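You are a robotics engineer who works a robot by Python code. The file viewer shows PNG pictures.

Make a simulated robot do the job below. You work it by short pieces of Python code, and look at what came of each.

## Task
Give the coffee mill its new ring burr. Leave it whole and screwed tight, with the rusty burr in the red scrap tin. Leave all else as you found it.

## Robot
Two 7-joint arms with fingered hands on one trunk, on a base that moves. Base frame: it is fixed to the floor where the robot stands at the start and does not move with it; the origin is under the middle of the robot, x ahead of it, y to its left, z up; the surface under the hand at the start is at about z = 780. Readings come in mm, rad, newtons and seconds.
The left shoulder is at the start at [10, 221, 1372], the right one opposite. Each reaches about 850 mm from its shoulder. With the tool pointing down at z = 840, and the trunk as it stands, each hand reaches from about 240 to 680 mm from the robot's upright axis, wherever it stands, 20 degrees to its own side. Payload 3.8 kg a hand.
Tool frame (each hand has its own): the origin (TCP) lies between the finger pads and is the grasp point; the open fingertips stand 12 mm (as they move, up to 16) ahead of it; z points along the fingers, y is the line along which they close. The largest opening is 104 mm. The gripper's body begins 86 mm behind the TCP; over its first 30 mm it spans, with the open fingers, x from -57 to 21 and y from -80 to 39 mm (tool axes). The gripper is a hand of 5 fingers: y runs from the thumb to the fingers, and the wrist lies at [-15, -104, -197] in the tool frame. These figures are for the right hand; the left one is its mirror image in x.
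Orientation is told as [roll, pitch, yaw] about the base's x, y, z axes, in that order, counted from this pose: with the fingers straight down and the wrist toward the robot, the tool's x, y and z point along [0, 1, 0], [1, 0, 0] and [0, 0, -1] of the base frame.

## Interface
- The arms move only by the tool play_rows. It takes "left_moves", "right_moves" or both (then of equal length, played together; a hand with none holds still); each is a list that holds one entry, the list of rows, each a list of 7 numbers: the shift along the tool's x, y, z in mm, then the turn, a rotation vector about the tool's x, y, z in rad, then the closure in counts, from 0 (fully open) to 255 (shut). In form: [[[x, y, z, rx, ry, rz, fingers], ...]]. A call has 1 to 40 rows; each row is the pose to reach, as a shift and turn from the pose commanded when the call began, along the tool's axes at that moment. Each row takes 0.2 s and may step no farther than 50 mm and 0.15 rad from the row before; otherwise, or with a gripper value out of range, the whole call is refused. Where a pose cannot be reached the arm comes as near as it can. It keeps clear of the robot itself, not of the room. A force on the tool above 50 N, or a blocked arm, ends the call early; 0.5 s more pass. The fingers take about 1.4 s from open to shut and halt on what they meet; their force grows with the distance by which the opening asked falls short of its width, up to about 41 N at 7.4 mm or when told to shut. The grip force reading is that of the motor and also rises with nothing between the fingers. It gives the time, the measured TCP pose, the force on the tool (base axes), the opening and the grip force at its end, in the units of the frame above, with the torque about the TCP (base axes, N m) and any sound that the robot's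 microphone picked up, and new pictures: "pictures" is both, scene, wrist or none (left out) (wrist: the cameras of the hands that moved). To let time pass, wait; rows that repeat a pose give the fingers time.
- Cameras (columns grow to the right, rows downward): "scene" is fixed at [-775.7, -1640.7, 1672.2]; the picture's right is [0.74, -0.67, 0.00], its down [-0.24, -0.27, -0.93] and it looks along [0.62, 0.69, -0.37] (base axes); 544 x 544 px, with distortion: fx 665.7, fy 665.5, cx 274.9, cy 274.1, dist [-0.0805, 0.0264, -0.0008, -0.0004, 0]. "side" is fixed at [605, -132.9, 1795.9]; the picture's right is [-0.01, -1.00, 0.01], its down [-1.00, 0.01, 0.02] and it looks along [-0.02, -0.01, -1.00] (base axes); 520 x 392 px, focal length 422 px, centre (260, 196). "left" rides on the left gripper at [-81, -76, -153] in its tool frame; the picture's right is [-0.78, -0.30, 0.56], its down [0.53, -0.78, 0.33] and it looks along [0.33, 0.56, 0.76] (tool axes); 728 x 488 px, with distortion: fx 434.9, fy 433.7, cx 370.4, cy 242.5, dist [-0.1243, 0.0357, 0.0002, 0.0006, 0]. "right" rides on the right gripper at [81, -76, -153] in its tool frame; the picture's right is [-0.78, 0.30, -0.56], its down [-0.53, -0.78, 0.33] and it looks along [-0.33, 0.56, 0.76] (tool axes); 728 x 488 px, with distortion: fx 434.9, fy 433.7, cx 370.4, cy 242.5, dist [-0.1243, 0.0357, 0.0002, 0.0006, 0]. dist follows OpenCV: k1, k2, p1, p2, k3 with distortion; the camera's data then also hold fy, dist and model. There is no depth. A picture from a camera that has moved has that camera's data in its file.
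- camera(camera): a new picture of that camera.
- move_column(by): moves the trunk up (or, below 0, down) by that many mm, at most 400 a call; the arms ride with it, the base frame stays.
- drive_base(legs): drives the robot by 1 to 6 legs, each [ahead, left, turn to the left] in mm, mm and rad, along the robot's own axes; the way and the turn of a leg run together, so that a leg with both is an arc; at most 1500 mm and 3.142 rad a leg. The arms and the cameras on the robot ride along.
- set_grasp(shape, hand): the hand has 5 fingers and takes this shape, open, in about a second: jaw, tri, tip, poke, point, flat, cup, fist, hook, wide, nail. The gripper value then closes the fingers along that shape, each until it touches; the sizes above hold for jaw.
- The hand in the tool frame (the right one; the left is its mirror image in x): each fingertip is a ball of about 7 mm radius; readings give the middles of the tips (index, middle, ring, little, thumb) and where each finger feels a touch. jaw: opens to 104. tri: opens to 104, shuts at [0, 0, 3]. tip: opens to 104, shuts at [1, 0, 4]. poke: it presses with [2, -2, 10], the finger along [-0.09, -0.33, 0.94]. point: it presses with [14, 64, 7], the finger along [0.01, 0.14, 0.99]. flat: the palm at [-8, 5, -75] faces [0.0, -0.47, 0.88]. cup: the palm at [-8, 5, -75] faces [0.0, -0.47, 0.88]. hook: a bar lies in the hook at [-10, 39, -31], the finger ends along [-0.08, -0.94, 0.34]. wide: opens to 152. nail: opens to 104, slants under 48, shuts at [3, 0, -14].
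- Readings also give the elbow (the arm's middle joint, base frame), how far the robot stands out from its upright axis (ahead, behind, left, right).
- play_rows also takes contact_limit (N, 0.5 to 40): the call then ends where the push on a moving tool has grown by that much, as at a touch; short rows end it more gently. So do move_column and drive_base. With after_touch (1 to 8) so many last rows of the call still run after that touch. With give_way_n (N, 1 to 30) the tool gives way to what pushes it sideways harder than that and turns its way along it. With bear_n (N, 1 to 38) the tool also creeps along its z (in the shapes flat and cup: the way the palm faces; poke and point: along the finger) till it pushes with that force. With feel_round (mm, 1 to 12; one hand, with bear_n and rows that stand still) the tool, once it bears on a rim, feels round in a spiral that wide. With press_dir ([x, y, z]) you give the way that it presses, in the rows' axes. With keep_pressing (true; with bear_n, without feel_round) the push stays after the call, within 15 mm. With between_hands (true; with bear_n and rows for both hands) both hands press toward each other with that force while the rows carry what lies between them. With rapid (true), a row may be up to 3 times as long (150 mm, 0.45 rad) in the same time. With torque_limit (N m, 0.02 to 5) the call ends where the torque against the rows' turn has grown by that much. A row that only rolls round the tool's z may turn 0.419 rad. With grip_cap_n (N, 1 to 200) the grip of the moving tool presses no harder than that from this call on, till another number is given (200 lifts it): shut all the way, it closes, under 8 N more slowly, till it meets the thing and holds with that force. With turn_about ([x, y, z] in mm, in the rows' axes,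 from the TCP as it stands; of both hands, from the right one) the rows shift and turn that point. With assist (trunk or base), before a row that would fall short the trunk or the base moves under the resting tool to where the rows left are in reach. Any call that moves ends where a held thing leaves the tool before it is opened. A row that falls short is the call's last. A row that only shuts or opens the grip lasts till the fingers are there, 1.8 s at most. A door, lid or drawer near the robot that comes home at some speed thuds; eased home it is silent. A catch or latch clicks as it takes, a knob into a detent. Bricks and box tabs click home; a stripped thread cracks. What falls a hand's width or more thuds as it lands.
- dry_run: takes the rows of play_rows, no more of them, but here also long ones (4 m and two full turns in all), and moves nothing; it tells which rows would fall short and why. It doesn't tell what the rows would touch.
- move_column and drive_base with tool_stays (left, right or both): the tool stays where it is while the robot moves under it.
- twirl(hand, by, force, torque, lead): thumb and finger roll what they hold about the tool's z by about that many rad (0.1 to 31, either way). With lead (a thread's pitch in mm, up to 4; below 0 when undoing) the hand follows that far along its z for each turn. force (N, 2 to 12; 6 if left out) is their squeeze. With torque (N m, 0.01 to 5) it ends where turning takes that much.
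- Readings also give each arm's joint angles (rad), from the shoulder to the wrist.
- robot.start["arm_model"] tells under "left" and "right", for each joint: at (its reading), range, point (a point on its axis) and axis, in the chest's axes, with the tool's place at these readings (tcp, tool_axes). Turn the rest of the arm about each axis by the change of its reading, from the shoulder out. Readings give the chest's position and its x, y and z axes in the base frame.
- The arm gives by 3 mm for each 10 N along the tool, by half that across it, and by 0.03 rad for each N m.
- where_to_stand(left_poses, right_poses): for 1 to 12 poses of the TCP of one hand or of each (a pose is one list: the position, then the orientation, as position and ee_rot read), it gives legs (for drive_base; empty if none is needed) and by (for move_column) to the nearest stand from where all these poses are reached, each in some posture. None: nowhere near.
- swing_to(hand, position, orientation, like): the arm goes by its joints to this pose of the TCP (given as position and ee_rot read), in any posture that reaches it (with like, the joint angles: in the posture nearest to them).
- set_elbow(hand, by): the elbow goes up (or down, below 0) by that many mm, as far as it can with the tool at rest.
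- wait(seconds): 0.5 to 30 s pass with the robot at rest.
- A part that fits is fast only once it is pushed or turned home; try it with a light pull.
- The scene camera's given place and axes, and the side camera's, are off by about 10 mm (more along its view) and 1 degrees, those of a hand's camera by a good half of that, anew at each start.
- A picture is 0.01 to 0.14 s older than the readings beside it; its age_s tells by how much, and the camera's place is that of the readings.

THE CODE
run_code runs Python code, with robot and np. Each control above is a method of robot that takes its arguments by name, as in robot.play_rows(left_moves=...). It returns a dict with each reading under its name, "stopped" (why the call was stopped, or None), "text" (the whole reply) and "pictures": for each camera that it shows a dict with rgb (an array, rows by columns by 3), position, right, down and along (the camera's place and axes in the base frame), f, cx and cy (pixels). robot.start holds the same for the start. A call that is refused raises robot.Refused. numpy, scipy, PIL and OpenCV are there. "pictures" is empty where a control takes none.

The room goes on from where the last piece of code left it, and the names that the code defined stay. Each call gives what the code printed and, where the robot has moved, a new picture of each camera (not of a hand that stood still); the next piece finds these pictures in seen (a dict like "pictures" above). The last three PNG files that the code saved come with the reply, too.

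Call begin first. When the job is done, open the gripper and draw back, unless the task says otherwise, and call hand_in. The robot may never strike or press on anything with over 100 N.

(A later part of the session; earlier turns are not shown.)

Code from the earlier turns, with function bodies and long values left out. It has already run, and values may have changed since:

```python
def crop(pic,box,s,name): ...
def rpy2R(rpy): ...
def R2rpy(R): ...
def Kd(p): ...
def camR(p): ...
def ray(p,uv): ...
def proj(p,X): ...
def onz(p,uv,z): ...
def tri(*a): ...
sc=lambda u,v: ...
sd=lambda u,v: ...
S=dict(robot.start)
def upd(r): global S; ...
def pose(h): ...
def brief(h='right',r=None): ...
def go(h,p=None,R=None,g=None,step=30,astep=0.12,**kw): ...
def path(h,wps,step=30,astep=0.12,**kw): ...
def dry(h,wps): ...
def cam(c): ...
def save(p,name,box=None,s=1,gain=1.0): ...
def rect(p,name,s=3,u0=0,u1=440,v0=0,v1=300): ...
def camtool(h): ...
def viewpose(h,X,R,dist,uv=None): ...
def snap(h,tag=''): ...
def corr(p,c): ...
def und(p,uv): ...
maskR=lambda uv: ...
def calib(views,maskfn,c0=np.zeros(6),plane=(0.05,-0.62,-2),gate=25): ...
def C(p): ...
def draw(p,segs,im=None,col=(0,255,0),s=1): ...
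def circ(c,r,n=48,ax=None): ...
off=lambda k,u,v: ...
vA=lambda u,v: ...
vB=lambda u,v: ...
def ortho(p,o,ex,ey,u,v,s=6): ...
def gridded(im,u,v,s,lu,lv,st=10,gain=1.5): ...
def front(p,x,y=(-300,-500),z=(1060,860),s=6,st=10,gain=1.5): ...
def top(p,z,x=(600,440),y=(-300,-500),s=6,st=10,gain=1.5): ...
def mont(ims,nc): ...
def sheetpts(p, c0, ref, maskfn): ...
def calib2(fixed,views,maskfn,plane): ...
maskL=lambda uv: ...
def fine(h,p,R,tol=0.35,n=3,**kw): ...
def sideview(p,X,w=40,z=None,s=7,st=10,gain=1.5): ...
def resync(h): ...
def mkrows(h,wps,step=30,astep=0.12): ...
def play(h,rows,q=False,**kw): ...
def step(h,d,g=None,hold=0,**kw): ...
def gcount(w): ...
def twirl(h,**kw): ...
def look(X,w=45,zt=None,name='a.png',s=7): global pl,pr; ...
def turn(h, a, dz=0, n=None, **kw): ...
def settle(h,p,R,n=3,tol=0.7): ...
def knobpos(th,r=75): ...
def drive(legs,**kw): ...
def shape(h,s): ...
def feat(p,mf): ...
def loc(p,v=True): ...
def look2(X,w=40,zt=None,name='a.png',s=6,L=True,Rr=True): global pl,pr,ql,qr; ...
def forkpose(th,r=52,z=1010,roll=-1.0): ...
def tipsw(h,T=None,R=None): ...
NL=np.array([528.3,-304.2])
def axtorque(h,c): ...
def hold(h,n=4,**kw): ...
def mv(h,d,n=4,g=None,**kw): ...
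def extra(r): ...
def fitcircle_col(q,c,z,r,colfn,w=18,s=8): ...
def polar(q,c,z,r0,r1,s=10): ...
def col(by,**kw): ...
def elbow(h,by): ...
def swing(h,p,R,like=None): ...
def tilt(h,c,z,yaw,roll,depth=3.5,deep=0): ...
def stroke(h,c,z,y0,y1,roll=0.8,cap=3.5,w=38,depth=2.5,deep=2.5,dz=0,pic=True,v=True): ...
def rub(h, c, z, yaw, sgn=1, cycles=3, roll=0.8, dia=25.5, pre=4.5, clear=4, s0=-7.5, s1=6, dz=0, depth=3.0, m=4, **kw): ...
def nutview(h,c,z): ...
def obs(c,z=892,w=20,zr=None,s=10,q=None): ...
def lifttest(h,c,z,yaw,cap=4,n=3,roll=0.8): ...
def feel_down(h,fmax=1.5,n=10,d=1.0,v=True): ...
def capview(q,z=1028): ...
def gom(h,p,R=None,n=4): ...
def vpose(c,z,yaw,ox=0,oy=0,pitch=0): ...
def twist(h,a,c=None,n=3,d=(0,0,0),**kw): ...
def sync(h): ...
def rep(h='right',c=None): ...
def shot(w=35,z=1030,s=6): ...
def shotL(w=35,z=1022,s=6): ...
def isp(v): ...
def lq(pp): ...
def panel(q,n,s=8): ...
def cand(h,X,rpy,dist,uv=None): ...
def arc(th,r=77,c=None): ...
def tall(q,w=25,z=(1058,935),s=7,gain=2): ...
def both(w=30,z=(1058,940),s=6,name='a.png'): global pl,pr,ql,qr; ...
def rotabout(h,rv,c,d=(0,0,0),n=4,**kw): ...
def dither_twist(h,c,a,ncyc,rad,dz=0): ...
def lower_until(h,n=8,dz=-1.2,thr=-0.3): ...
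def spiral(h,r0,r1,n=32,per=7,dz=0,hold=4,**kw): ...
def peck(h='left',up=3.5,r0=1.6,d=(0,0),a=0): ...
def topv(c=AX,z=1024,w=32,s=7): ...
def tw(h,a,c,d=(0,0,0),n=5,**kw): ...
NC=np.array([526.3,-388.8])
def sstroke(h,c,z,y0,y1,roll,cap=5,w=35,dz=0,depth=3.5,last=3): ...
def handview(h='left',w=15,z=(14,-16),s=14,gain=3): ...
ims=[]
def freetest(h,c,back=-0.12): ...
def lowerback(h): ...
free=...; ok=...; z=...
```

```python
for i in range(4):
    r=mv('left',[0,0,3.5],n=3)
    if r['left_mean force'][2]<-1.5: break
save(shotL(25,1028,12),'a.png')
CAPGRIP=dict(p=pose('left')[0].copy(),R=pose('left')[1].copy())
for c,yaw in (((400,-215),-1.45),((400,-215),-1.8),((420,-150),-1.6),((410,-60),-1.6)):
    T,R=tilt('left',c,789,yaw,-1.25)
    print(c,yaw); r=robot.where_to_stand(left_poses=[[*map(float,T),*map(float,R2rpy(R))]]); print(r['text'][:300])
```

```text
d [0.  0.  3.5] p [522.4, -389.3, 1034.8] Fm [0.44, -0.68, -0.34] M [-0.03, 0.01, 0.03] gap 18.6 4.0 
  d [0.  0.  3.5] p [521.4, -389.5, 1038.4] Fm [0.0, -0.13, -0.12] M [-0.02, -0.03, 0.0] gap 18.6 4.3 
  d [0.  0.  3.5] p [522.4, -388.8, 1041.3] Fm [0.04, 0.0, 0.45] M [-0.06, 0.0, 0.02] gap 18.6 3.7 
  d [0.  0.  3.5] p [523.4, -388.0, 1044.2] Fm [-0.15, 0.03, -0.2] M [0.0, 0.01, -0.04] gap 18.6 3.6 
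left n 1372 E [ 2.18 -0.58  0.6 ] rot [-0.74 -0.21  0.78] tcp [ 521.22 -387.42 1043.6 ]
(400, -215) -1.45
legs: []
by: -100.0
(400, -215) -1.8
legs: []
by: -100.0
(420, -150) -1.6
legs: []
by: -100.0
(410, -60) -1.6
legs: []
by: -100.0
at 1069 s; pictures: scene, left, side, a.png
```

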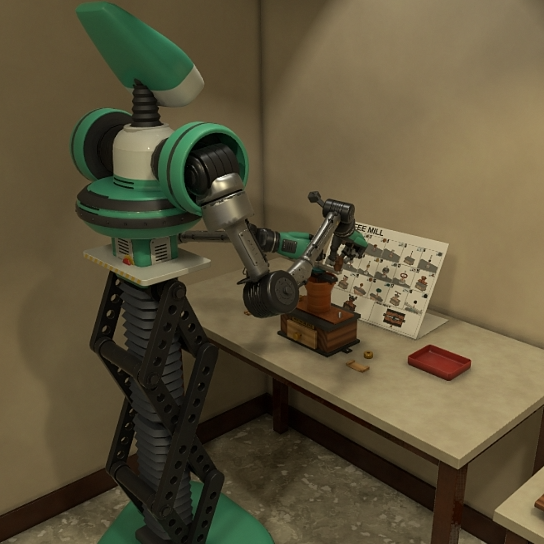

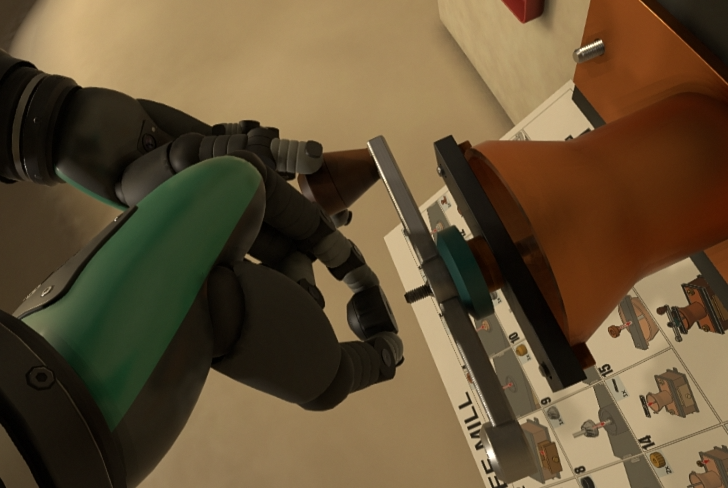

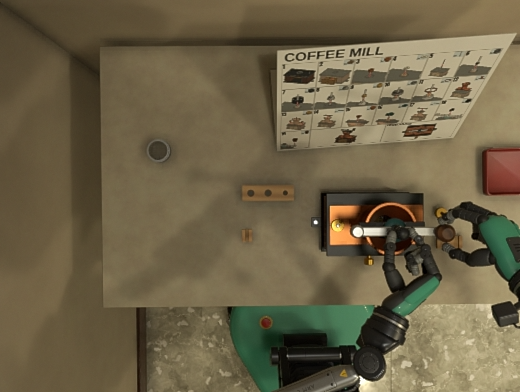

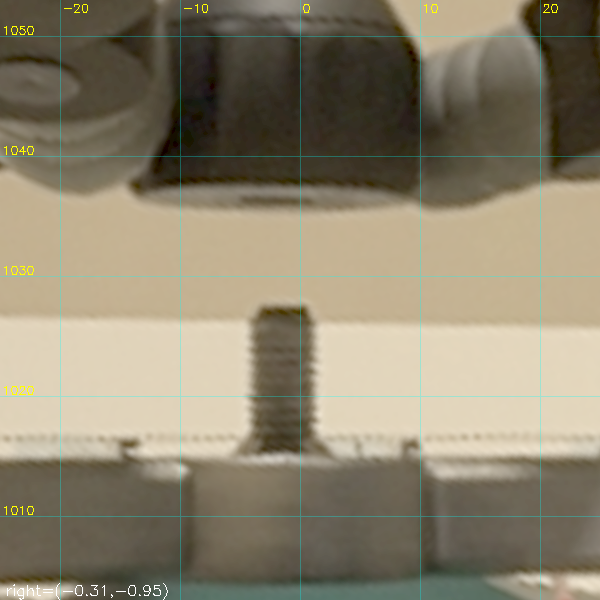

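```python
T,R=tilt('left',(440,-330),1055,-1.6,-1.25); go('left',T,R,step=20,q=True)
mv('right',[0,0,0],g=gcount(48),n=1); mv('right',[0,-10,45],n=1); go('right',[500,-560,1130],q=True)
PCAP=np.array([420.,-225.])
T,R=tilt('left',PCAP,1000,-1.6,-1.25); go('left',T,R,step=25)
col(-120)
T,R=tilt('left',PCAP,789,-1.6,-1.25); dry('left',[(T,R)])
```

```text
  d [0 0 0] p [524.2, -467.7, 1047.6] Fm [-0.04, -0.02, 0.02] M [0.0, -0.05, 0.01] gap 47.1 0.0 
  d [  0 -10  45] p [524.1, -477.1, 1093.2] Fm None M [-0.02, 0.0, 0.0] gap 47.6 0.0 
t=1075.6 left p=[417.2, -225.0, 1001.0] rot=[1.248, -0.003, -1.602] F=[-0.1, -0.4, 0.9] M=[-0.02, -0.02, -0.02] gap=18.6 gf=3.9 stop=None
[-323.0, 133.0] [34.7, -297.8, 1252.1] None
every row is in reach
left fingertips at the last pose, as now bent (base frame): [[420.0, -241.0, 787.0], [367.0, -221.0, 814.0], [366.0, -218.0, 832.0], [364.0, -218.0, 845.0], [420.0, -206.0, 788.0]]
at 1078 s; pictures: scene, right, left, side
```

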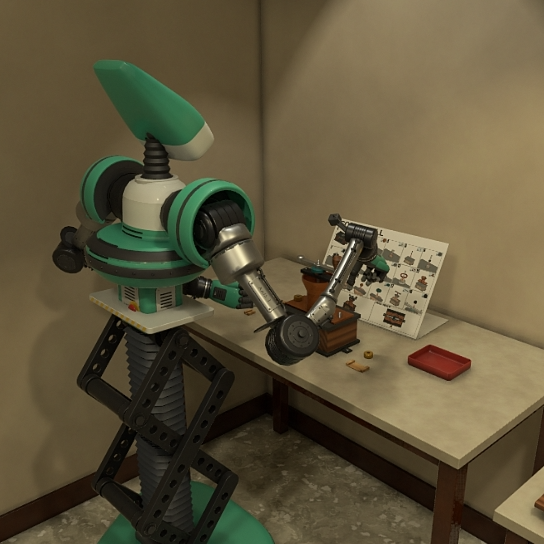

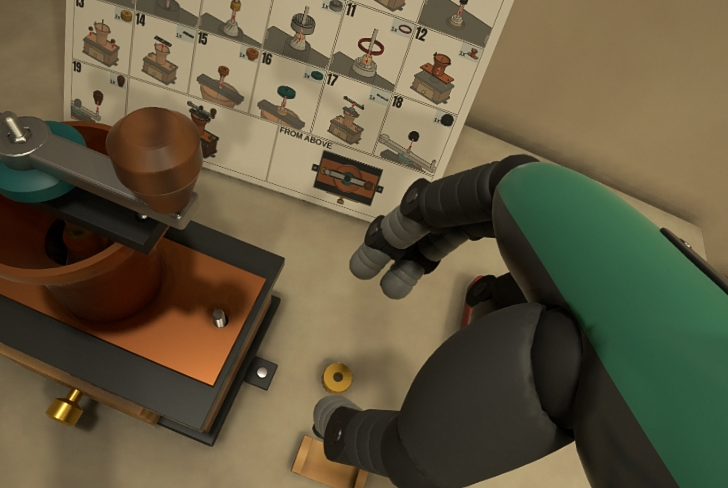

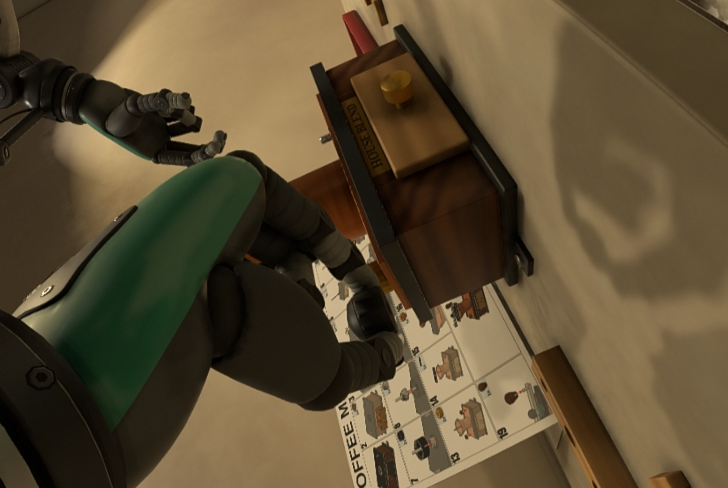

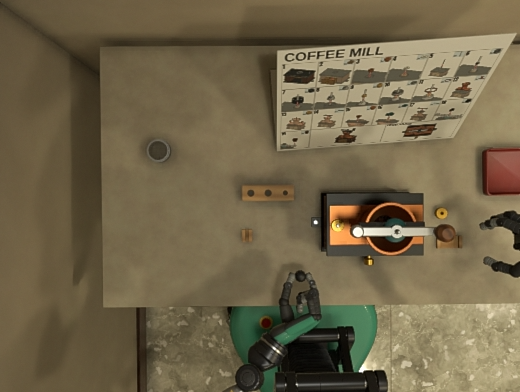

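```python
T,R=tilt('left',PCAP,796,-1.6,-1.25); go('left',T+[0,0,20],R,step=25,q=True); go('left',T,R,step=10,contact_limit=4)
if feel_down('left',0.9,12,1.3):
    CAPPOSE=(pose('left')[0].copy(),pose('left')[1].copy())
    mv('left',[0,0,0.8],g=gcount(36)); p_cap=snap('left')
    mv('left',[-6,0,14],n=1); mv('left',[-10,0,30],n=1)
print(CAPPOSE[0]); save(p_cap['rgb'],'l.png')
```

```text
t=1079.8 left p=[415.9, -225.7, 794.9] rot=[1.248, -0.003, -1.602] F=[0.6, 0.1, 0.1] M=[0.0, 0.0, 0.0] gap=18.6 gf=4.0 stop=None
  z [416.2, -224.3, 794.0] [0.02, 0.16, -0.49] 18.6 
  z [416.6, -225.5, 793.0] [-0.17, 0.41, -0.2] 18.6 
  z [416.3, -226.5, 791.9] [-0.23, -0.05, -0.63] 18.6 
  z [416.3, -226.7, 791.4] [-0.24, 0.31, -0.54] 18.6 
  z [416.8, -224.6, 789.3] [0.22, 0.42, -0.5] 18.6 
  z [415.2, -224.5, 788.8] [0.03, -0.63, -0.29] 18.6 
  z [415.5, -225.2, 788.1] [0.14, 0.11, 0.97] 18.6 
  d [0.  0.  0.8] p [416.4, -225.6, 788.0] Fm [-0.1, 0.2, 0.32] M [-0.05, -0.02, 0.0] gap 39.1 0.0 
  d [-6  0 14] p [410.8, -224.8, 802.2] Fm None M [0.0, -0.02, 0.0] gap 39.1 0.1 
  d [-10   0  30] p [400.1, -225.8, 832.2] Fm None M [-0.02, 0.01, 0.03] gap 39.1 0.0 
[ 415.5 -225.2  788.1]
at 1088 s; pictures: scene, left, side, l.png
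```

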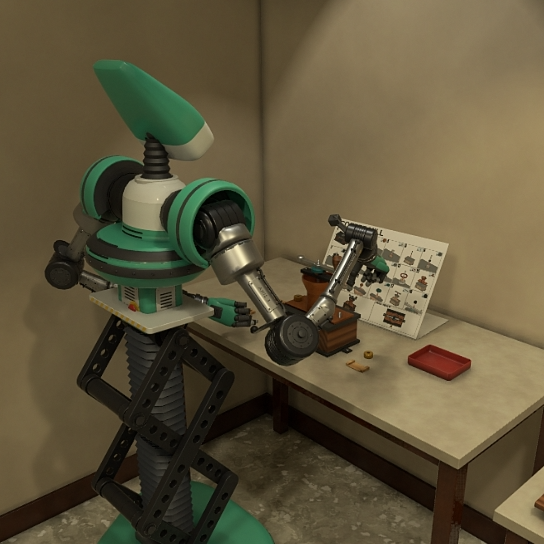

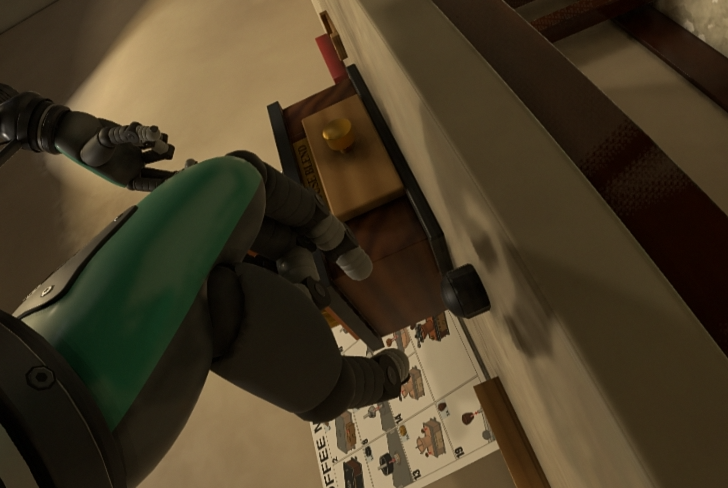

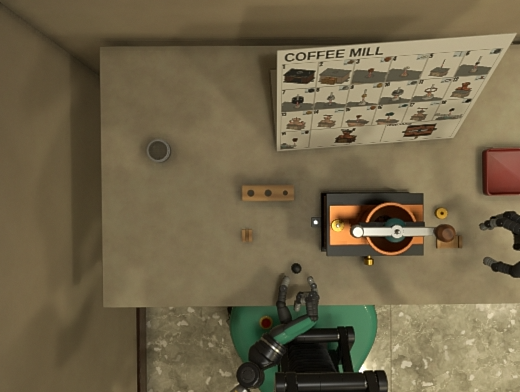

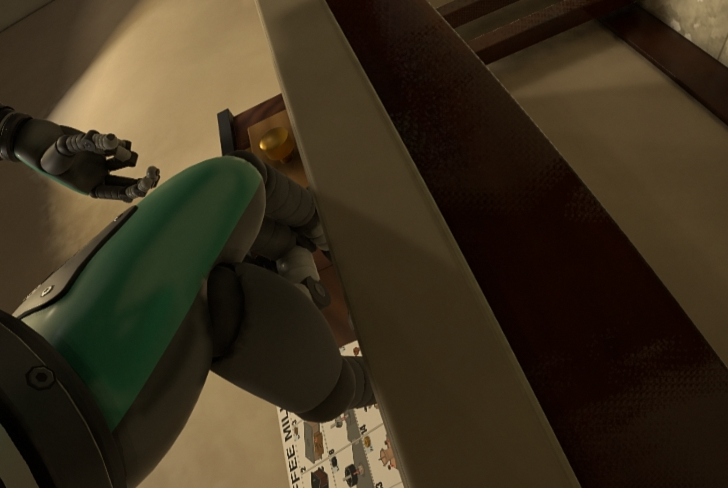

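```python
go('left',[410,-200,950],q=True)
T,R=tilt('left',NL+[0,50],945,0.25,0.9)
swing('left',T,R,like=[0.283,0.262,0.162,1.5,1.26,-1.056,-0.325])
pl=snap('left'); ql=loc(pl); save(top(ql,889,(NL[0]+30,NL[0]-30),(NL[1]+30,NL[1]-30),8),'a.png')
dry('left',[tilt('left',NL,886.5,y,0.9) for y in (0.25,-0.3,0.8)])
```

```text
t=1091.5 left p=[528.0, -251.8, 947.0] rot=[-0.901, 0.001, 0.248] F=[0.1, 0.3, -1.3] M=[-0.01, -0.03, 0.0] gap=39.1 gf=0.0 stop=None
[0.005, 0.237, -0.253, 2.063, 0.457, -0.92, 0.888]
left n 3137 E [-0.34 -1.11 -0.2 ] rot [-0.31  1.51 -1.95] tcp [ 528.34 -250.69  947.2 ]
every row is in reach
left fingertips at the last pose, as now bent (base frame): [[546.0, -285.0, 886.0], [492.0, -275.0, 912.0], [479.0, -266.0, 903.0], [469.0, -258.0, 899.0], [509.0, -323.0, 887.0]]
at 1091 s; pictures: scene, left, side, a.png
```

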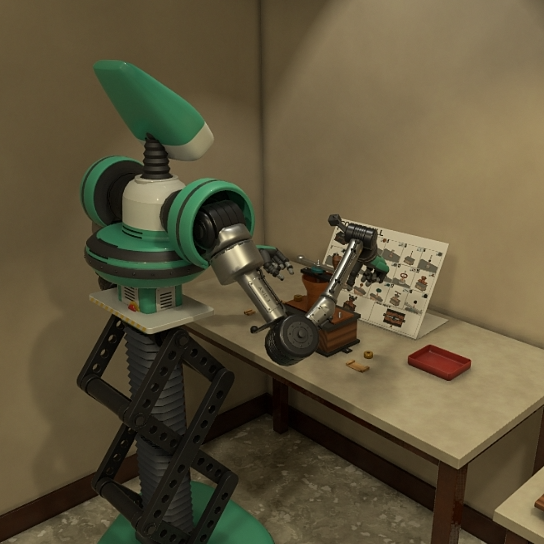

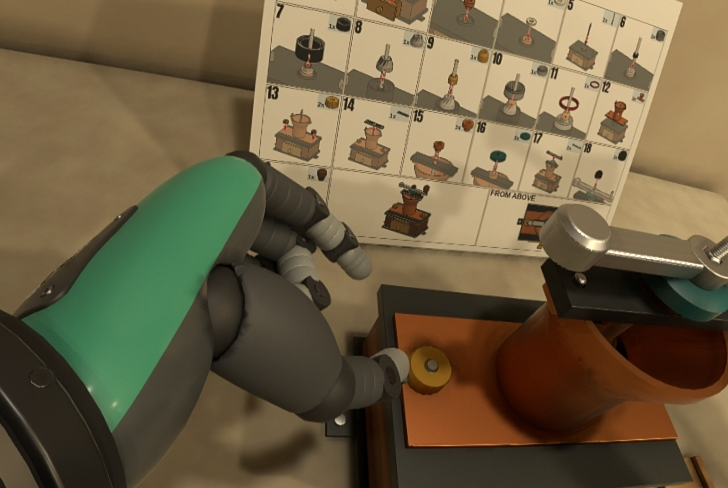

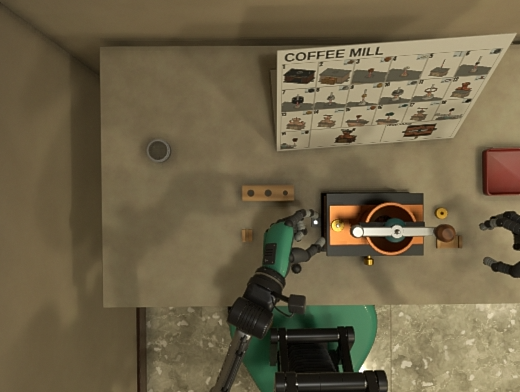

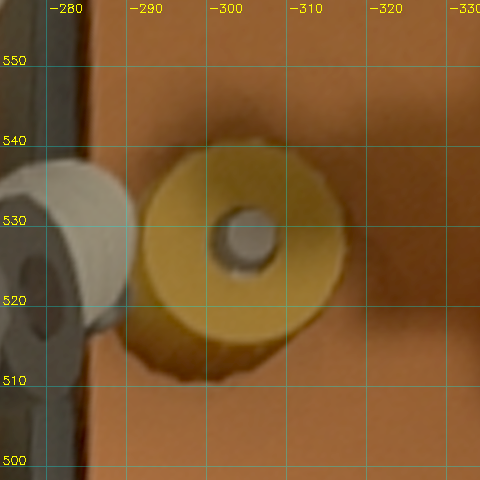

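```python
NL=np.array([528.2,-304.6])
path('left',[tilt('left',NL+[0,15],915,0.0,0.9),tilt('left',NL,895,-0.3,0.9)],g=None,q=True) if False else None
go('left',*tilt('left',NL+[0,15],915,0.0,0.9),g=gcount(37),q=True); go('left',*tilt('left',NL,897,-0.3,0.9),q=True)
go('left',*tilt('left',NL,886.8,-0.3,0.9),step=5,contact_limit=4); go('left',*tilt('left',NL,886.8,-0.3,0.9))
r=mv('left',[0,0,0],g=255,grip_cap_n=4.5); print(r.get('left_touch'))
def nv(h,c,z,w=24,s=8):
    p=snap(h); return top(loc(p,False),z,(c[0]+w,c[0]-w),(c[1]+w,c[1]-w),s,10,1.6)
ims=[nv('left',NL,889)]
for i in range(6):
    r=tw('left',0.08,NL,n=6)
    if S['left_finger_gap']<9 or r['stopped']: break
ims.append(nv('left',NL,889)); save(mont(ims,2),'a.png')
```

```text
t=1094.5 left p=[528.5, -301.5, 889.1] rot=[-0.899, -0.001, -0.301] F=[-0.5, 0.1, 0.6] M=[-0.01, 0.06, -0.01] gap=39.4 gf=0.0 stop=None
t=1094.8 left p=[528.5, -301.4, 889.0] rot=[-0.895, 0.001, -0.299] F=[0.3, 0.3, 0.3] M=[-0.01, 0.04, -0.02] gap=39.4 gf=0.0 stop=None
  d [0 0 0] p [528.6, -301.4, 888.9] Fm [0.03, -0.07, 0.55] M [-0.04, -0.03, 0.0] gap 24.0 3.1 
[[1.3, 15.4, 6.4], None, None, None, [-0.2, -12.4, 2.5]]
yaw -0.22 z 889.1 tz -0.038 Fm [0.3, -0.67, 1.12] oth [-0.01, 0.02, -0.42] gap 24.0 2.9 [[1.0, 14.9, 6.3], [1.6, -13.8, 3.3]] 
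yaw -0.14 z 889.2 tz -0.109 Fm [0.07, 0.27, 0.51] oth [-0.03, -0.25, 0.18] gap 23.3 2.4 [[1.3, 13.6, 3.3], [-0.6, -13.4, 3.7]] 
yaw -0.06 z 888.9 tz -0.030 Fm [-0.07, 1.02, 0.7] oth [0.0, 0.06, 0.05] gap 22.9 2.5 [[0.4, 14.2, 3.2], [0.9, -14.1, 5.3]] 
yaw 0.02 z 889.3 tz -0.010 Fm [0.21, 1.12, 0.17] oth [-0.1, -0.18, -0.01] gap 20.6 3.2 [[-1.0, 14.4, 3.9], [-0.8, -12.7, 3.8]] 
yaw 0.10 z 888.4 tz -0.019 Fm [0.26, 1.03, 0.39] oth [0.16, 0.11, 0.15] gap 20.8 2.8 [[0.0, 14.2, 4.1], [0.2, -12.8, 2.6]] 
yaw 0.18 z 889.0 tz -0.009 Fm [-0.31, 0.27, 0.01] oth [0.12, 0.15, -0.32] gap 19.4 3.0 [[0.6, 12.4, 5.0], [-1.3, -13.5, 3.1]]
at 1105 s; pictures: scene, left, side, a.png
```

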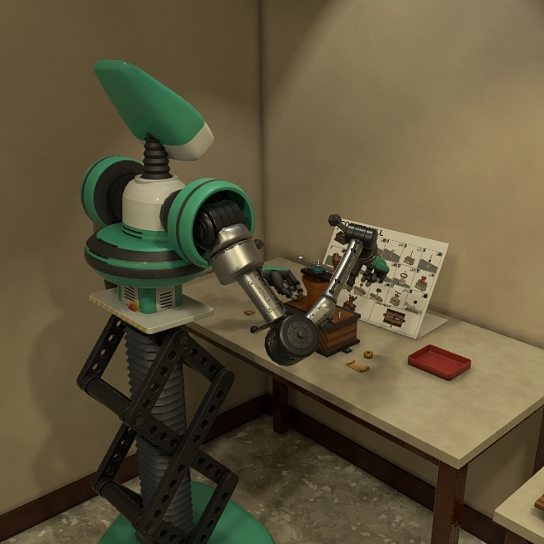

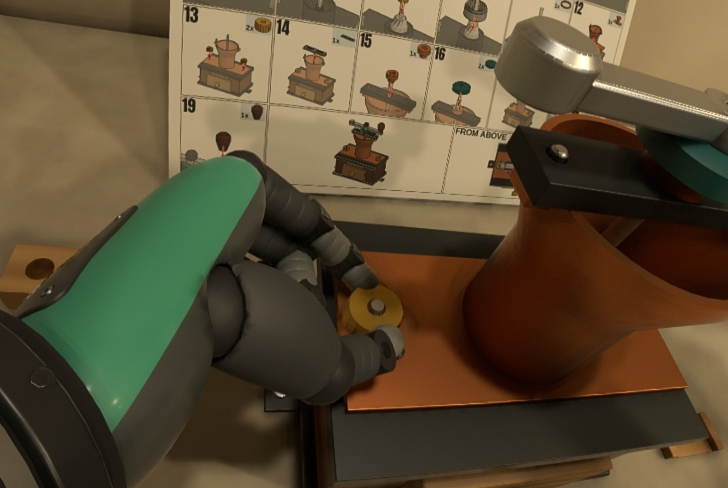

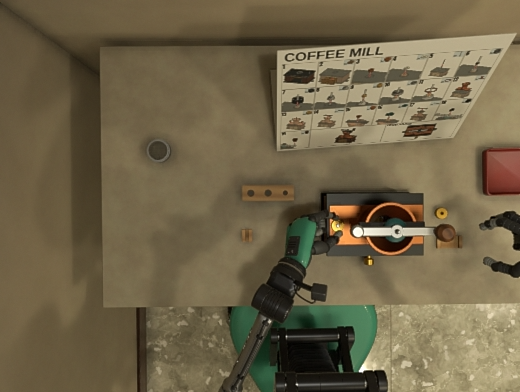

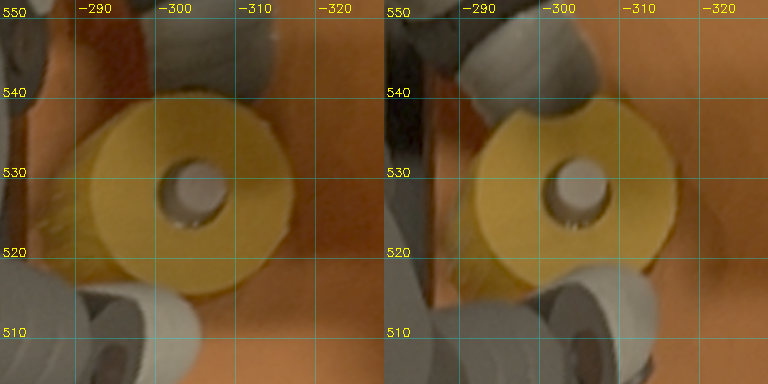

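```python
z=886.3
for i in range(8):
    ok=sstroke('left',NL,z,-0.3,0.82,0.9,cap=3.8,w=36,last=2); z+=0.2
    if not ok: break
pr=snap('left'); save(sideview(loc(pr,False),[*NL,886],22,s=10,st=5),'a.png')
```

```text
>> stopped in row 1 (left hand): the held thing left the tool; the commanded pose is now the measured one
t 1110.6 z 889.0 gap 29.8 22.6 Fm [-1.96, 1.18, 1.45] tz -0.029 oth [-0.02, 0.05, -0.14] [(-1.8, 2.2), (0.7, 5.3)] [(0.1, 4.4), (1.6, 5.3)] 
t 1117.4 z 888.7 gap 23.0 16.1 Fm [2.07, -0.43, 1.28] tz -0.037 oth [-0.29, -0.12, -0.17] [(3.7, 10.1), (3.9, 9.8)] [(-0.1, 4.1), (1.7, 4.6)] 
t 1125.6 z 888.6 gap 24.1 22.9 Fm [-0.69, 0.36, 2.19] tz -0.030 oth [0.53, 0.37, 0.14] [(-1.2, 5.0), (1.8, 8.0)] [(2.8, 6.6), (-1.6, 5.4)] 
t 1137.8 z 890.4 gap 35.7 37.2 Fm [-0.74, 0.67, 2.34] tz 0.009 oth [-0.18, -0.28, -0.17] [None, (6.7, 12.1)] [None, (5.6, 12.1)] 
t 1144.6 z 888.0 gap 20.1 20.6 Fm [-1.97, 2.03, 2.39] tz -0.031 oth [-0.23, -0.35, 0.12] [(2.2, 6.9), (0.7, 7.9)] [(0.3, 5.8), (-1.1, 4.4)] 
t 1152.4 z 888.5 gap 21.3 21.0 Fm [0.74, 0.73, 2.93] tz -0.044 oth [0.08, -0.23, 0.18] [(2.5, 8.4), (2.8, 8.7)] [(2.6, 6.0), (0.3, 3.6)] 
t 1160.2 z 888.6 gap 24.0 23.4 Fm [2.49, -1.67, 0.83] tz -0.017 oth [-0.1, -0.18, 0.03] [(1.5, 4.0), (0.5, 7.1)] [(-1.7, 4.0), (-0.4, 1.8)] 
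t 1168.1 z 889.1 gap 20.4 19.2 Fm [0.69, 0.49, 0.82] tz -0.015 oth [0.35, -0.03, 0.03] [(0.7, 5.8), (1.3, 4.2)] [(1.4, 5.4), (0.0, 3.0)]
at 1168 s; pictures: scene, left, side, a.png
```

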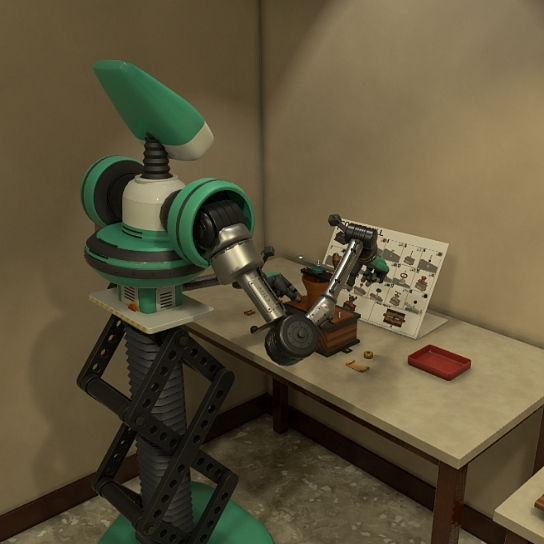

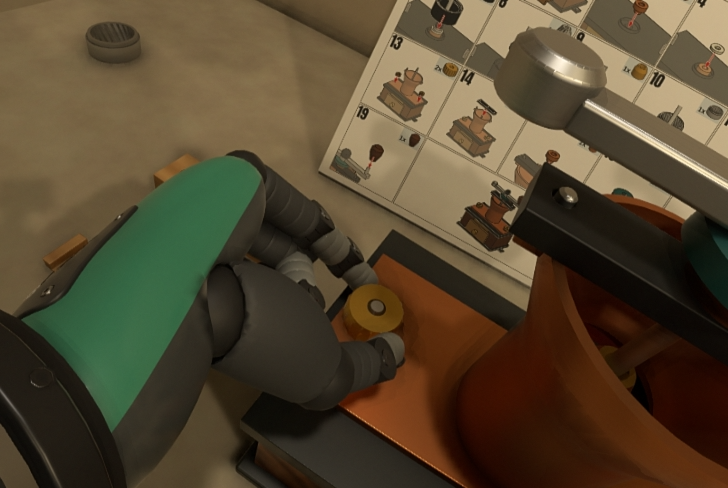

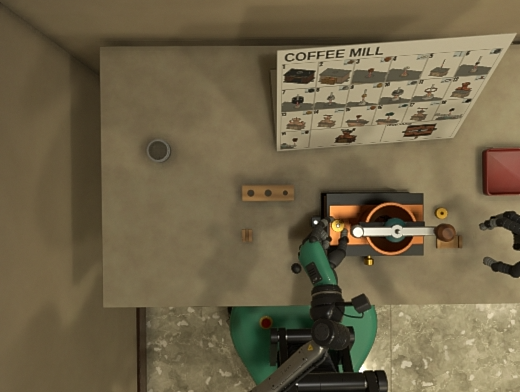

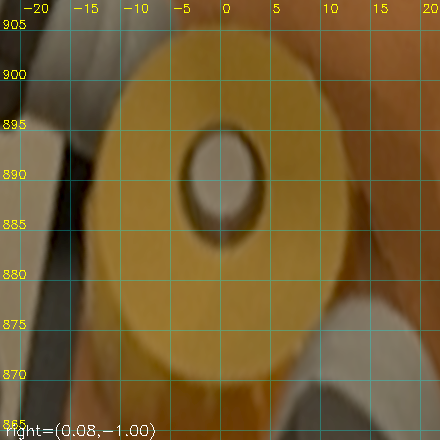

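```python
z=888.3
for i in range(9):
    ok=sstroke('left',NL,z,-0.3,0.82,0.9,cap=3.8,w=36,last=2); z+=0.2
    if not ok: break
free=ok and freetest('left',NL,back=-0.05)
print(free,z)
pr=snap('left'); save(sideview(loc(pr,False),[*NL,890],22,s=10,st=5),'a.png')
```

```text
t 1176.3 z 891.3 gap 22.3 21.3 Fm [0.14, 1.07, -0.01] tz -0.042 oth [-0.04, 0.15, -0.26] [(0.4, 4.3), (-0.5, 3.2)] [(-0.3, 4.0), (-1.1, 3.2)] 
t 1184.6 z 892.0 gap 21.3 21.1 Fm [0.36, 0.8, -0.08] tz -0.011 oth [-0.55, 0.04, -0.06] [(0.3, 4.1), (-0.5, 2.2)] [(1.4, 4.2), (-0.3, 4.5)] 
t 1192.2 z 892.3 gap 21.0 21.9 Fm [4.33, -1.03, -0.11] tz -0.041 oth [-0.1, -0.45, -0.38] [(-0.6, 4.2), (0.1, 4.2)] [(0.7, 3.2), (0.3, 2.0)] 
t 1201.2 z 891.4 gap 23.6 25.3 Fm [0.63, -1.0, 0.45] tz -0.028 oth [-0.03, 0.26, 0.12] [(0.3, 4.0), (-0.1, 3.1)] [(-0.1, 2.6), (-0.9, 2.6)] 
t 1209.2 z 892.6 gap 23.2 22.4 Fm [2.36, -0.83, 0.07] tz -0.039 oth [0.12, 0.03, 0.17] [(0.9, 4.0), (-0.6, 3.1)] [(1.1, 3.4), (-0.4, 2.6)] 
t 1216.9 z 892.8 gap 25.5 24.9 Fm [-1.17, 0.2, 0.73] tz -0.018 oth [-0.16, 0.3, 0.59] [(0.1, 4.2), (-0.5, 3.0)] [(0.2, 3.0), (-0.7, 2.9)] 
t 1224.6 z 892.6 gap 18.6 18.6 Fm [4.41, -1.68, -0.37] tz 0.001 oth [-0.28, -0.38, -0.06] [(0.6, 4.0), (0.1, 2.9)] [(1.0, 2.8), (-0.6, 1.9)] 
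t 1233.5 z 892.0 gap 25.3 23.2 Fm [-4.76, -0.7, 0.62] tz -0.010 oth [0.05, 0.24, -0.23] [(-0.1, 5.6), (-1.1, 3.9)] [(-1.2, 4.6), (-1.7, 4.7)] 
t 1242.7 z 892.2 gap 24.8 22.0 Fm [4.51, -0.47, 0.12] tz -0.038 oth [0.07, -0.19, 0.17] [(-1.2, 4.4), (-0.8, 4.6)] [(1.0, 3.1), (0.6, 1.8)] 
yaw 0.77 z 893.7 tz 0.012 Fm None oth None gap 21.9 3.6 [[0.5, 14.0, 2.6], [0.2, -12.6, 0.8]] 
  d [0.  0.  1.5] p [527.1, -304.6, 893.9] Fm [3.55, -0.12, -2.88] M [-0.03, 0.03, 0.01] gap 22.5 3.7 
False 890.1000000000004
at 1245 s; pictures: scene, left, side, a.png
```

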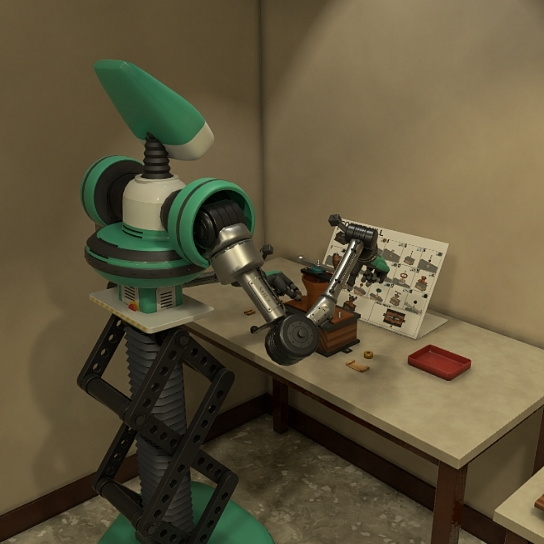

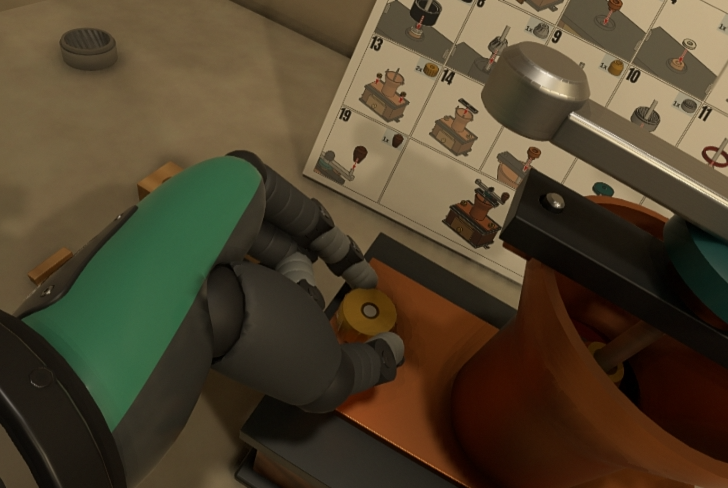

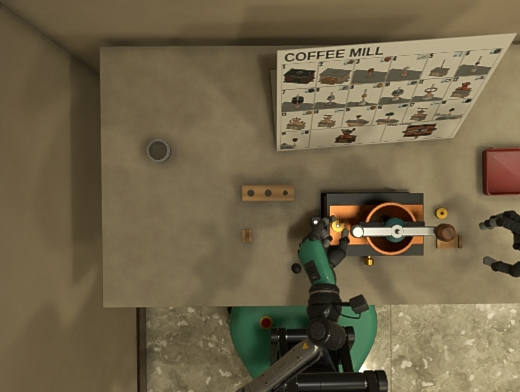

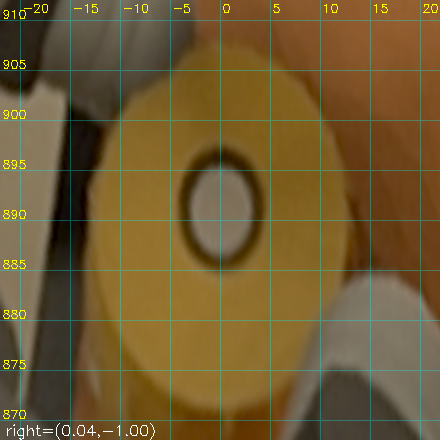

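```python
lowerback('left'); z=890.0; free=False
for k in range(3):
    for i in range(3):
        ok=sstroke('left',NL,z,-0.4,0.62,0.9,cap=3.8,w=36,last=2); z+=0.15
        if not ok: break
    if not ok: break
    free=freetest('left',NL,back=-0.03)
    if free: break
    lowerback('left')
print(free,z,S['left_joint angles'],S['chest position'])
pr=snap('left'); save(sideview(loc(pr,False),[*NL,890],22,s=10,st=5),'a.png')
```

```text
d [ 0  0 -3] p [527.5, -304.6, 893.4] Fm None M [-0.02, -0.02, 0.0] gap 22.6 3.6 
t 1254.0 z 891.2 gap 21.1 19.0 Fm [3.78, -0.71, 0.02] tz -0.018 oth [-0.24, -0.04, -0.17] [(-0.2, 3.8), (-0.9, 2.9)] [(-0.6, 4.4), (-0.4, 3.1)] 
t 1261.7 z 890.4 gap 21.1 20.0 Fm [1.98, -0.3, -0.19] tz -0.002 oth [-0.15, 0.1, -0.07] [(1.6, 4.3), (0.9, 1.4)] [(-0.1, 4.4), (-0.8, 2.6)] 
t 1269.2 z 894.2 gap 24.4 23.2 Fm [3.62, -1.26, 0.07] tz -0.004 oth [0.26, 0.43, -0.1] [(1.0, 2.8), (-0.4, 3.4)] [(1.1, 2.0), (1.1, 2.0)] 
yaw 0.58 z 894.2 tz -0.025 Fm None oth None gap 23.1 3.8 [[0.5, 15.0, 3.4], [0.3, -11.5, 2.6]] 
  d [0.  0.  1.5] p [527.2, -303.5, 896.3] Fm [2.12, -1.05, -3.43] M [0.0, 0.03, 0.0] gap 23.0 3.7 
  d [ 0  0 -3] p [527.6, -304.2, 894.1] Fm None M [0.0, -0.01, -0.02] gap 23.3 3.5 
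t 1279.5 z 892.2 gap 20.4 19.2 Fm [1.03, 0.71, 0.1] tz -0.039 oth [-0.24, -0.02, 0.14] [(-1.2, 4.7), (0.2, 2.1)] [(0.9, 3.9), (0.0, 3.9)] 
t 1286.7 z 893.5 gap 19.5 18.8 Fm [1.37, 1.58, -0.19] tz 0.020 oth [0.22, 0.06, -0.18] [(-0.1, 4.1), (-0.2, 3.5)] [(0.2, 4.1), (0.2, 3.0)] 
t 1293.8 z 892.8 gap 20.0 22.1 Fm [2.61, 1.2, 0.37] tz 0.006 oth [0.08, 0.24, 0.32] [(0.6, 4.2), (-0.4, 3.6)] [(0.5, 4.2), (0.1, 3.1)] 
yaw 0.60 z 892.9 tz 0.004 Fm None oth None gap 22.1 3.7 [[0.3, 13.1, 4.4], [-0.2, -12.7, 2.0]] 
  d [0.  0.  1.5] p [528.3, -303.6, 894.2] Fm [3.69, -0.05, -1.88] M [-0.01, 0.01, -0.01] gap 21.6 4.0 
  d [ 0  0 -3] p [528.2, -301.1, 892.9] Fm None M [0.0, -0.01, -0.04] gap 21.9 3.7 
t 1304.2 z 893.5 gap 24.9 24.6 Fm [0.63, 0.44, 0.74] tz -0.033 oth [-0.19, -0.04, 0.23] [(0.0, 3.6), (-1.0, 2.9)] [(-0.4, 2.4), (-0.8, 3.5)] 
t 1311.6 z 893.8 gap 19.1 18.6 Fm [1.27, 1.46, 0.05] tz 0.000 oth [-0.06, 0.18, 0.16] [(-0.4, 4.1), (-1.2, 4.2)] [(-0.1, 4.5), (-0.8, 4.0)] 
t 1318.7 z 894.0 gap 24.5 24.4 Fm [-0.64, -0.14, -0.21] tz -0.025 oth [0.37, 0.01, -0.27] [(-0.5, 4.0), (-1.3, 4.2)] [(-1.2, 4.4), (-0.8, 3.0)] 
yaw 0.59 z 893.7 tz 0.012 Fm None oth None gap 24.4 3.7 [[-1.4, 13.9, 4.0], [0.4, -11.6, 3.4]] 
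  d [0.  0.  1.5] p [526.5, -302.5, 895.8] Fm [-0.08, -0.33, -0.36] M [-0.01, 0.02, 0.01] gap 24.4 3.5 
True 891.3499999999998 [0.11, 0.342, -0.717, 1.957, -0.344, -0.909, 1.876] [32.3, -299.1, 1253.1]
at 1321 s; pictures: scene, left, side, a.png
```

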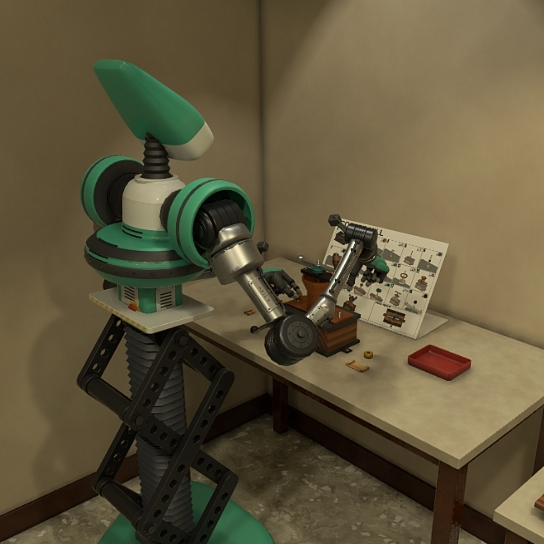

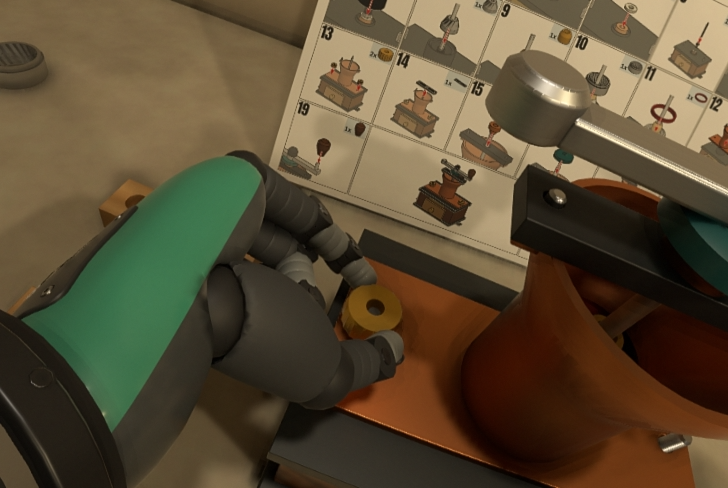

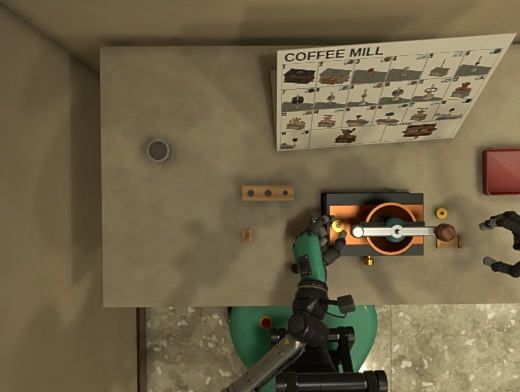

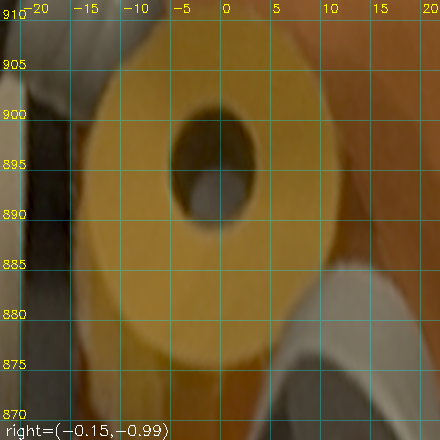

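```python
mv('left',[0,0,-2.5],n=2); play('left',[[0,0,0,0,0,0,gcount(37)]],q=True)
go('left',*tilt('left',NL,891,0.3,0.7),q=True); go('left',*tilt('left',NL,890.3,0.2,0.5),q=True); go('left',*tilt('left',NL,890.3,0.2,0.5))
r=mv('left',[0,0,0],g=255,grip_cap_n=3.5); print(r.get('left_touch'))
for i in range(6):
    r=mv('left',[0,0,2.5],n=3)
    if r['left_mean force'][2]<-2: break
pr=snap('left'); save(pr['rgb'],'l.png',(270,220,470,400),4,1.5)
```

```text
d [ 0.   0.  -2.5] p [526.2, -302.3, 895.3] Fm None M [0.02, -0.01, 0.02] gap 24.4 3.8 
t=1324.9 left p=[526.8, -302.7, 893.4] rot=[-0.503, -0.001, 0.195] F=[-0.5, 0.5, -0.8] M=[0.01, -0.01, -0.03] gap=35.8 gf=0.0 stop=None
  d [0 0 0] p [526.9, -303.0, 893.3] Fm [0.14, -0.01, -0.07] M [-0.02, 0.0, -0.04] gap 17.5 3.3 
[[0.1, 13.8, 4.3], None, None, None, [0.1, -12.8, 4.0]]
  d [0.  0.  2.5] p [528.0, -303.1, 894.2] Fm [-0.74, 0.43, -0.58] M [0.01, 0.0, 0.01] gap 16.8 3.2 
  d [0.  0.  2.5] p [528.6, -303.9, 897.0] Fm [-0.08, 0.12, -0.75] M [0.03, -0.02, 0.03] gap 16.8 3.4 
  d [0.  0.  2.5] p [528.4, -304.5, 900.0] Fm [-0.81, 0.31, -0.96] M [0.03, 0.0, -0.01] gap 17.1 3.5 
  d [0.  0.  2.5] p [528.2, -303.3, 902.0] Fm [0.01, -0.08, -0.28] M [-0.02, -0.02, -0.01] gap 17.0 4.1 
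  d [0.  0.  2.5] p [527.9, -302.2, 904.3] Fm [0.42, -0.02, -0.72] M [0.05, 0.02, 0.02] gap 17.0 3.7 
  d [0.  0.  2.5] p [528.0, -303.3, 907.6] Fm [-0.19, 0.02, -0.81] M [-0.06, 0.01, -0.05] gap 18.5 4.0
at 1331 s; pictures: scene, left, side, l.png
```

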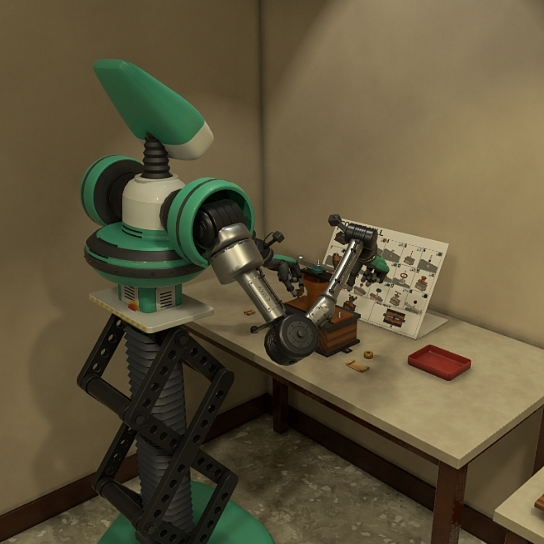

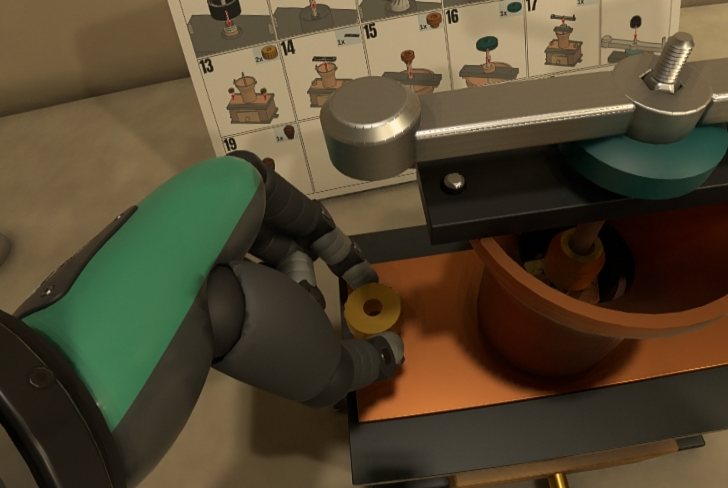

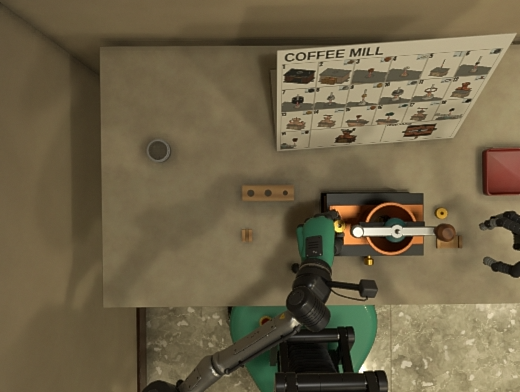

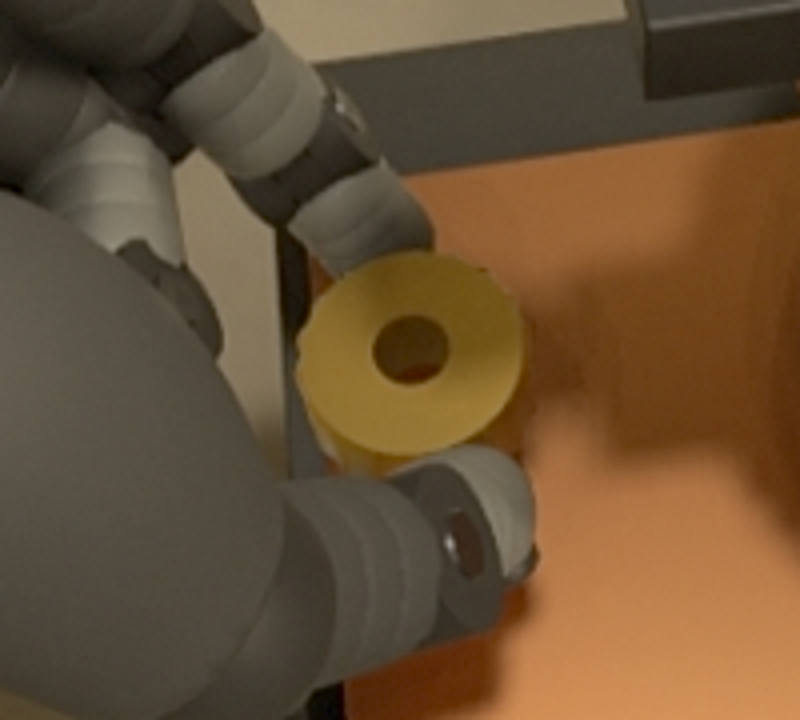

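```python
PN_L=np.array([508.,-208.])
go('left',*tilt('left',NL+[0,30],918,0.2,0.5),step=15,q=True); go('left',*tilt('left',PN_L,905,0.1,0.5),step=20,q=True)
go('left',*tilt('left',PN_L,815,0.1,0.5),step=25,q=True); go('left',*tilt('left',PN_L,794,0.1,0.5),step=8,contact_limit=4)
if feel_down('left',0.7,10,1.2):
    TNL_POSE=pose('left'); mv('left',[0,0,1],g=gcount(37)); pr=snap('left'); mv('left',[0,0,25],n=1); 
    pr=snap('left'); save(top(loc(pr),792,(PN_L[0]+25,PN_L[0]-25),(PN_L[1]+25,PN_L[1]-25),8),'a.png'); mv('left',[0,10,45],n=1)
```

```text
t=1335.7 left p=[508.4, -206.9, 797.6] rot=[-0.495, 0.0, 0.105] F=[0.0, -0.1, -0.5] M=[0.0, 0.0, -0.02] gap=18.5 gf=3.3 stop=None
  z [508.0, -206.1, 795.5] [0.44, 0.04, -0.49] 18.5 
  z [509.0, -207.0, 794.9] [-0.22, -0.32, -0.56] 18.5 
  z [507.9, -207.9, 793.1] [-0.07, -0.25, -0.53] 18.5 
  z [507.9, -207.8, 792.7] [0.22, -0.07, -0.27] 18.5 
  z [508.0, -207.8, 792.6] [-0.37, 0.23, 2.24] 18.3 
  d [0 0 1] p [509.1, -207.2, 793.3] Fm [0.15, 0.15, 1.31] M [-0.01, 0.08, 0.0] gap 42.5 0.0 
  d [ 0  0 25] p [506.9, -207.2, 817.2] Fm None M [-0.01, 0.03, -0.02] gap 40.0 0.1 
left n 255 E [-2.07  0.25  0.48] rot [ 0.53 -0.37 -0.55] tcp [ 508.97 -207.45  816.72]
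  d [ 0 10 45] p [507.8, -195.7, 862.5] Fm None M [-0.02, -0.01, 0.0] gap 39.9 0.1
at 1342 s; pictures: scene, left, side, a.png
```

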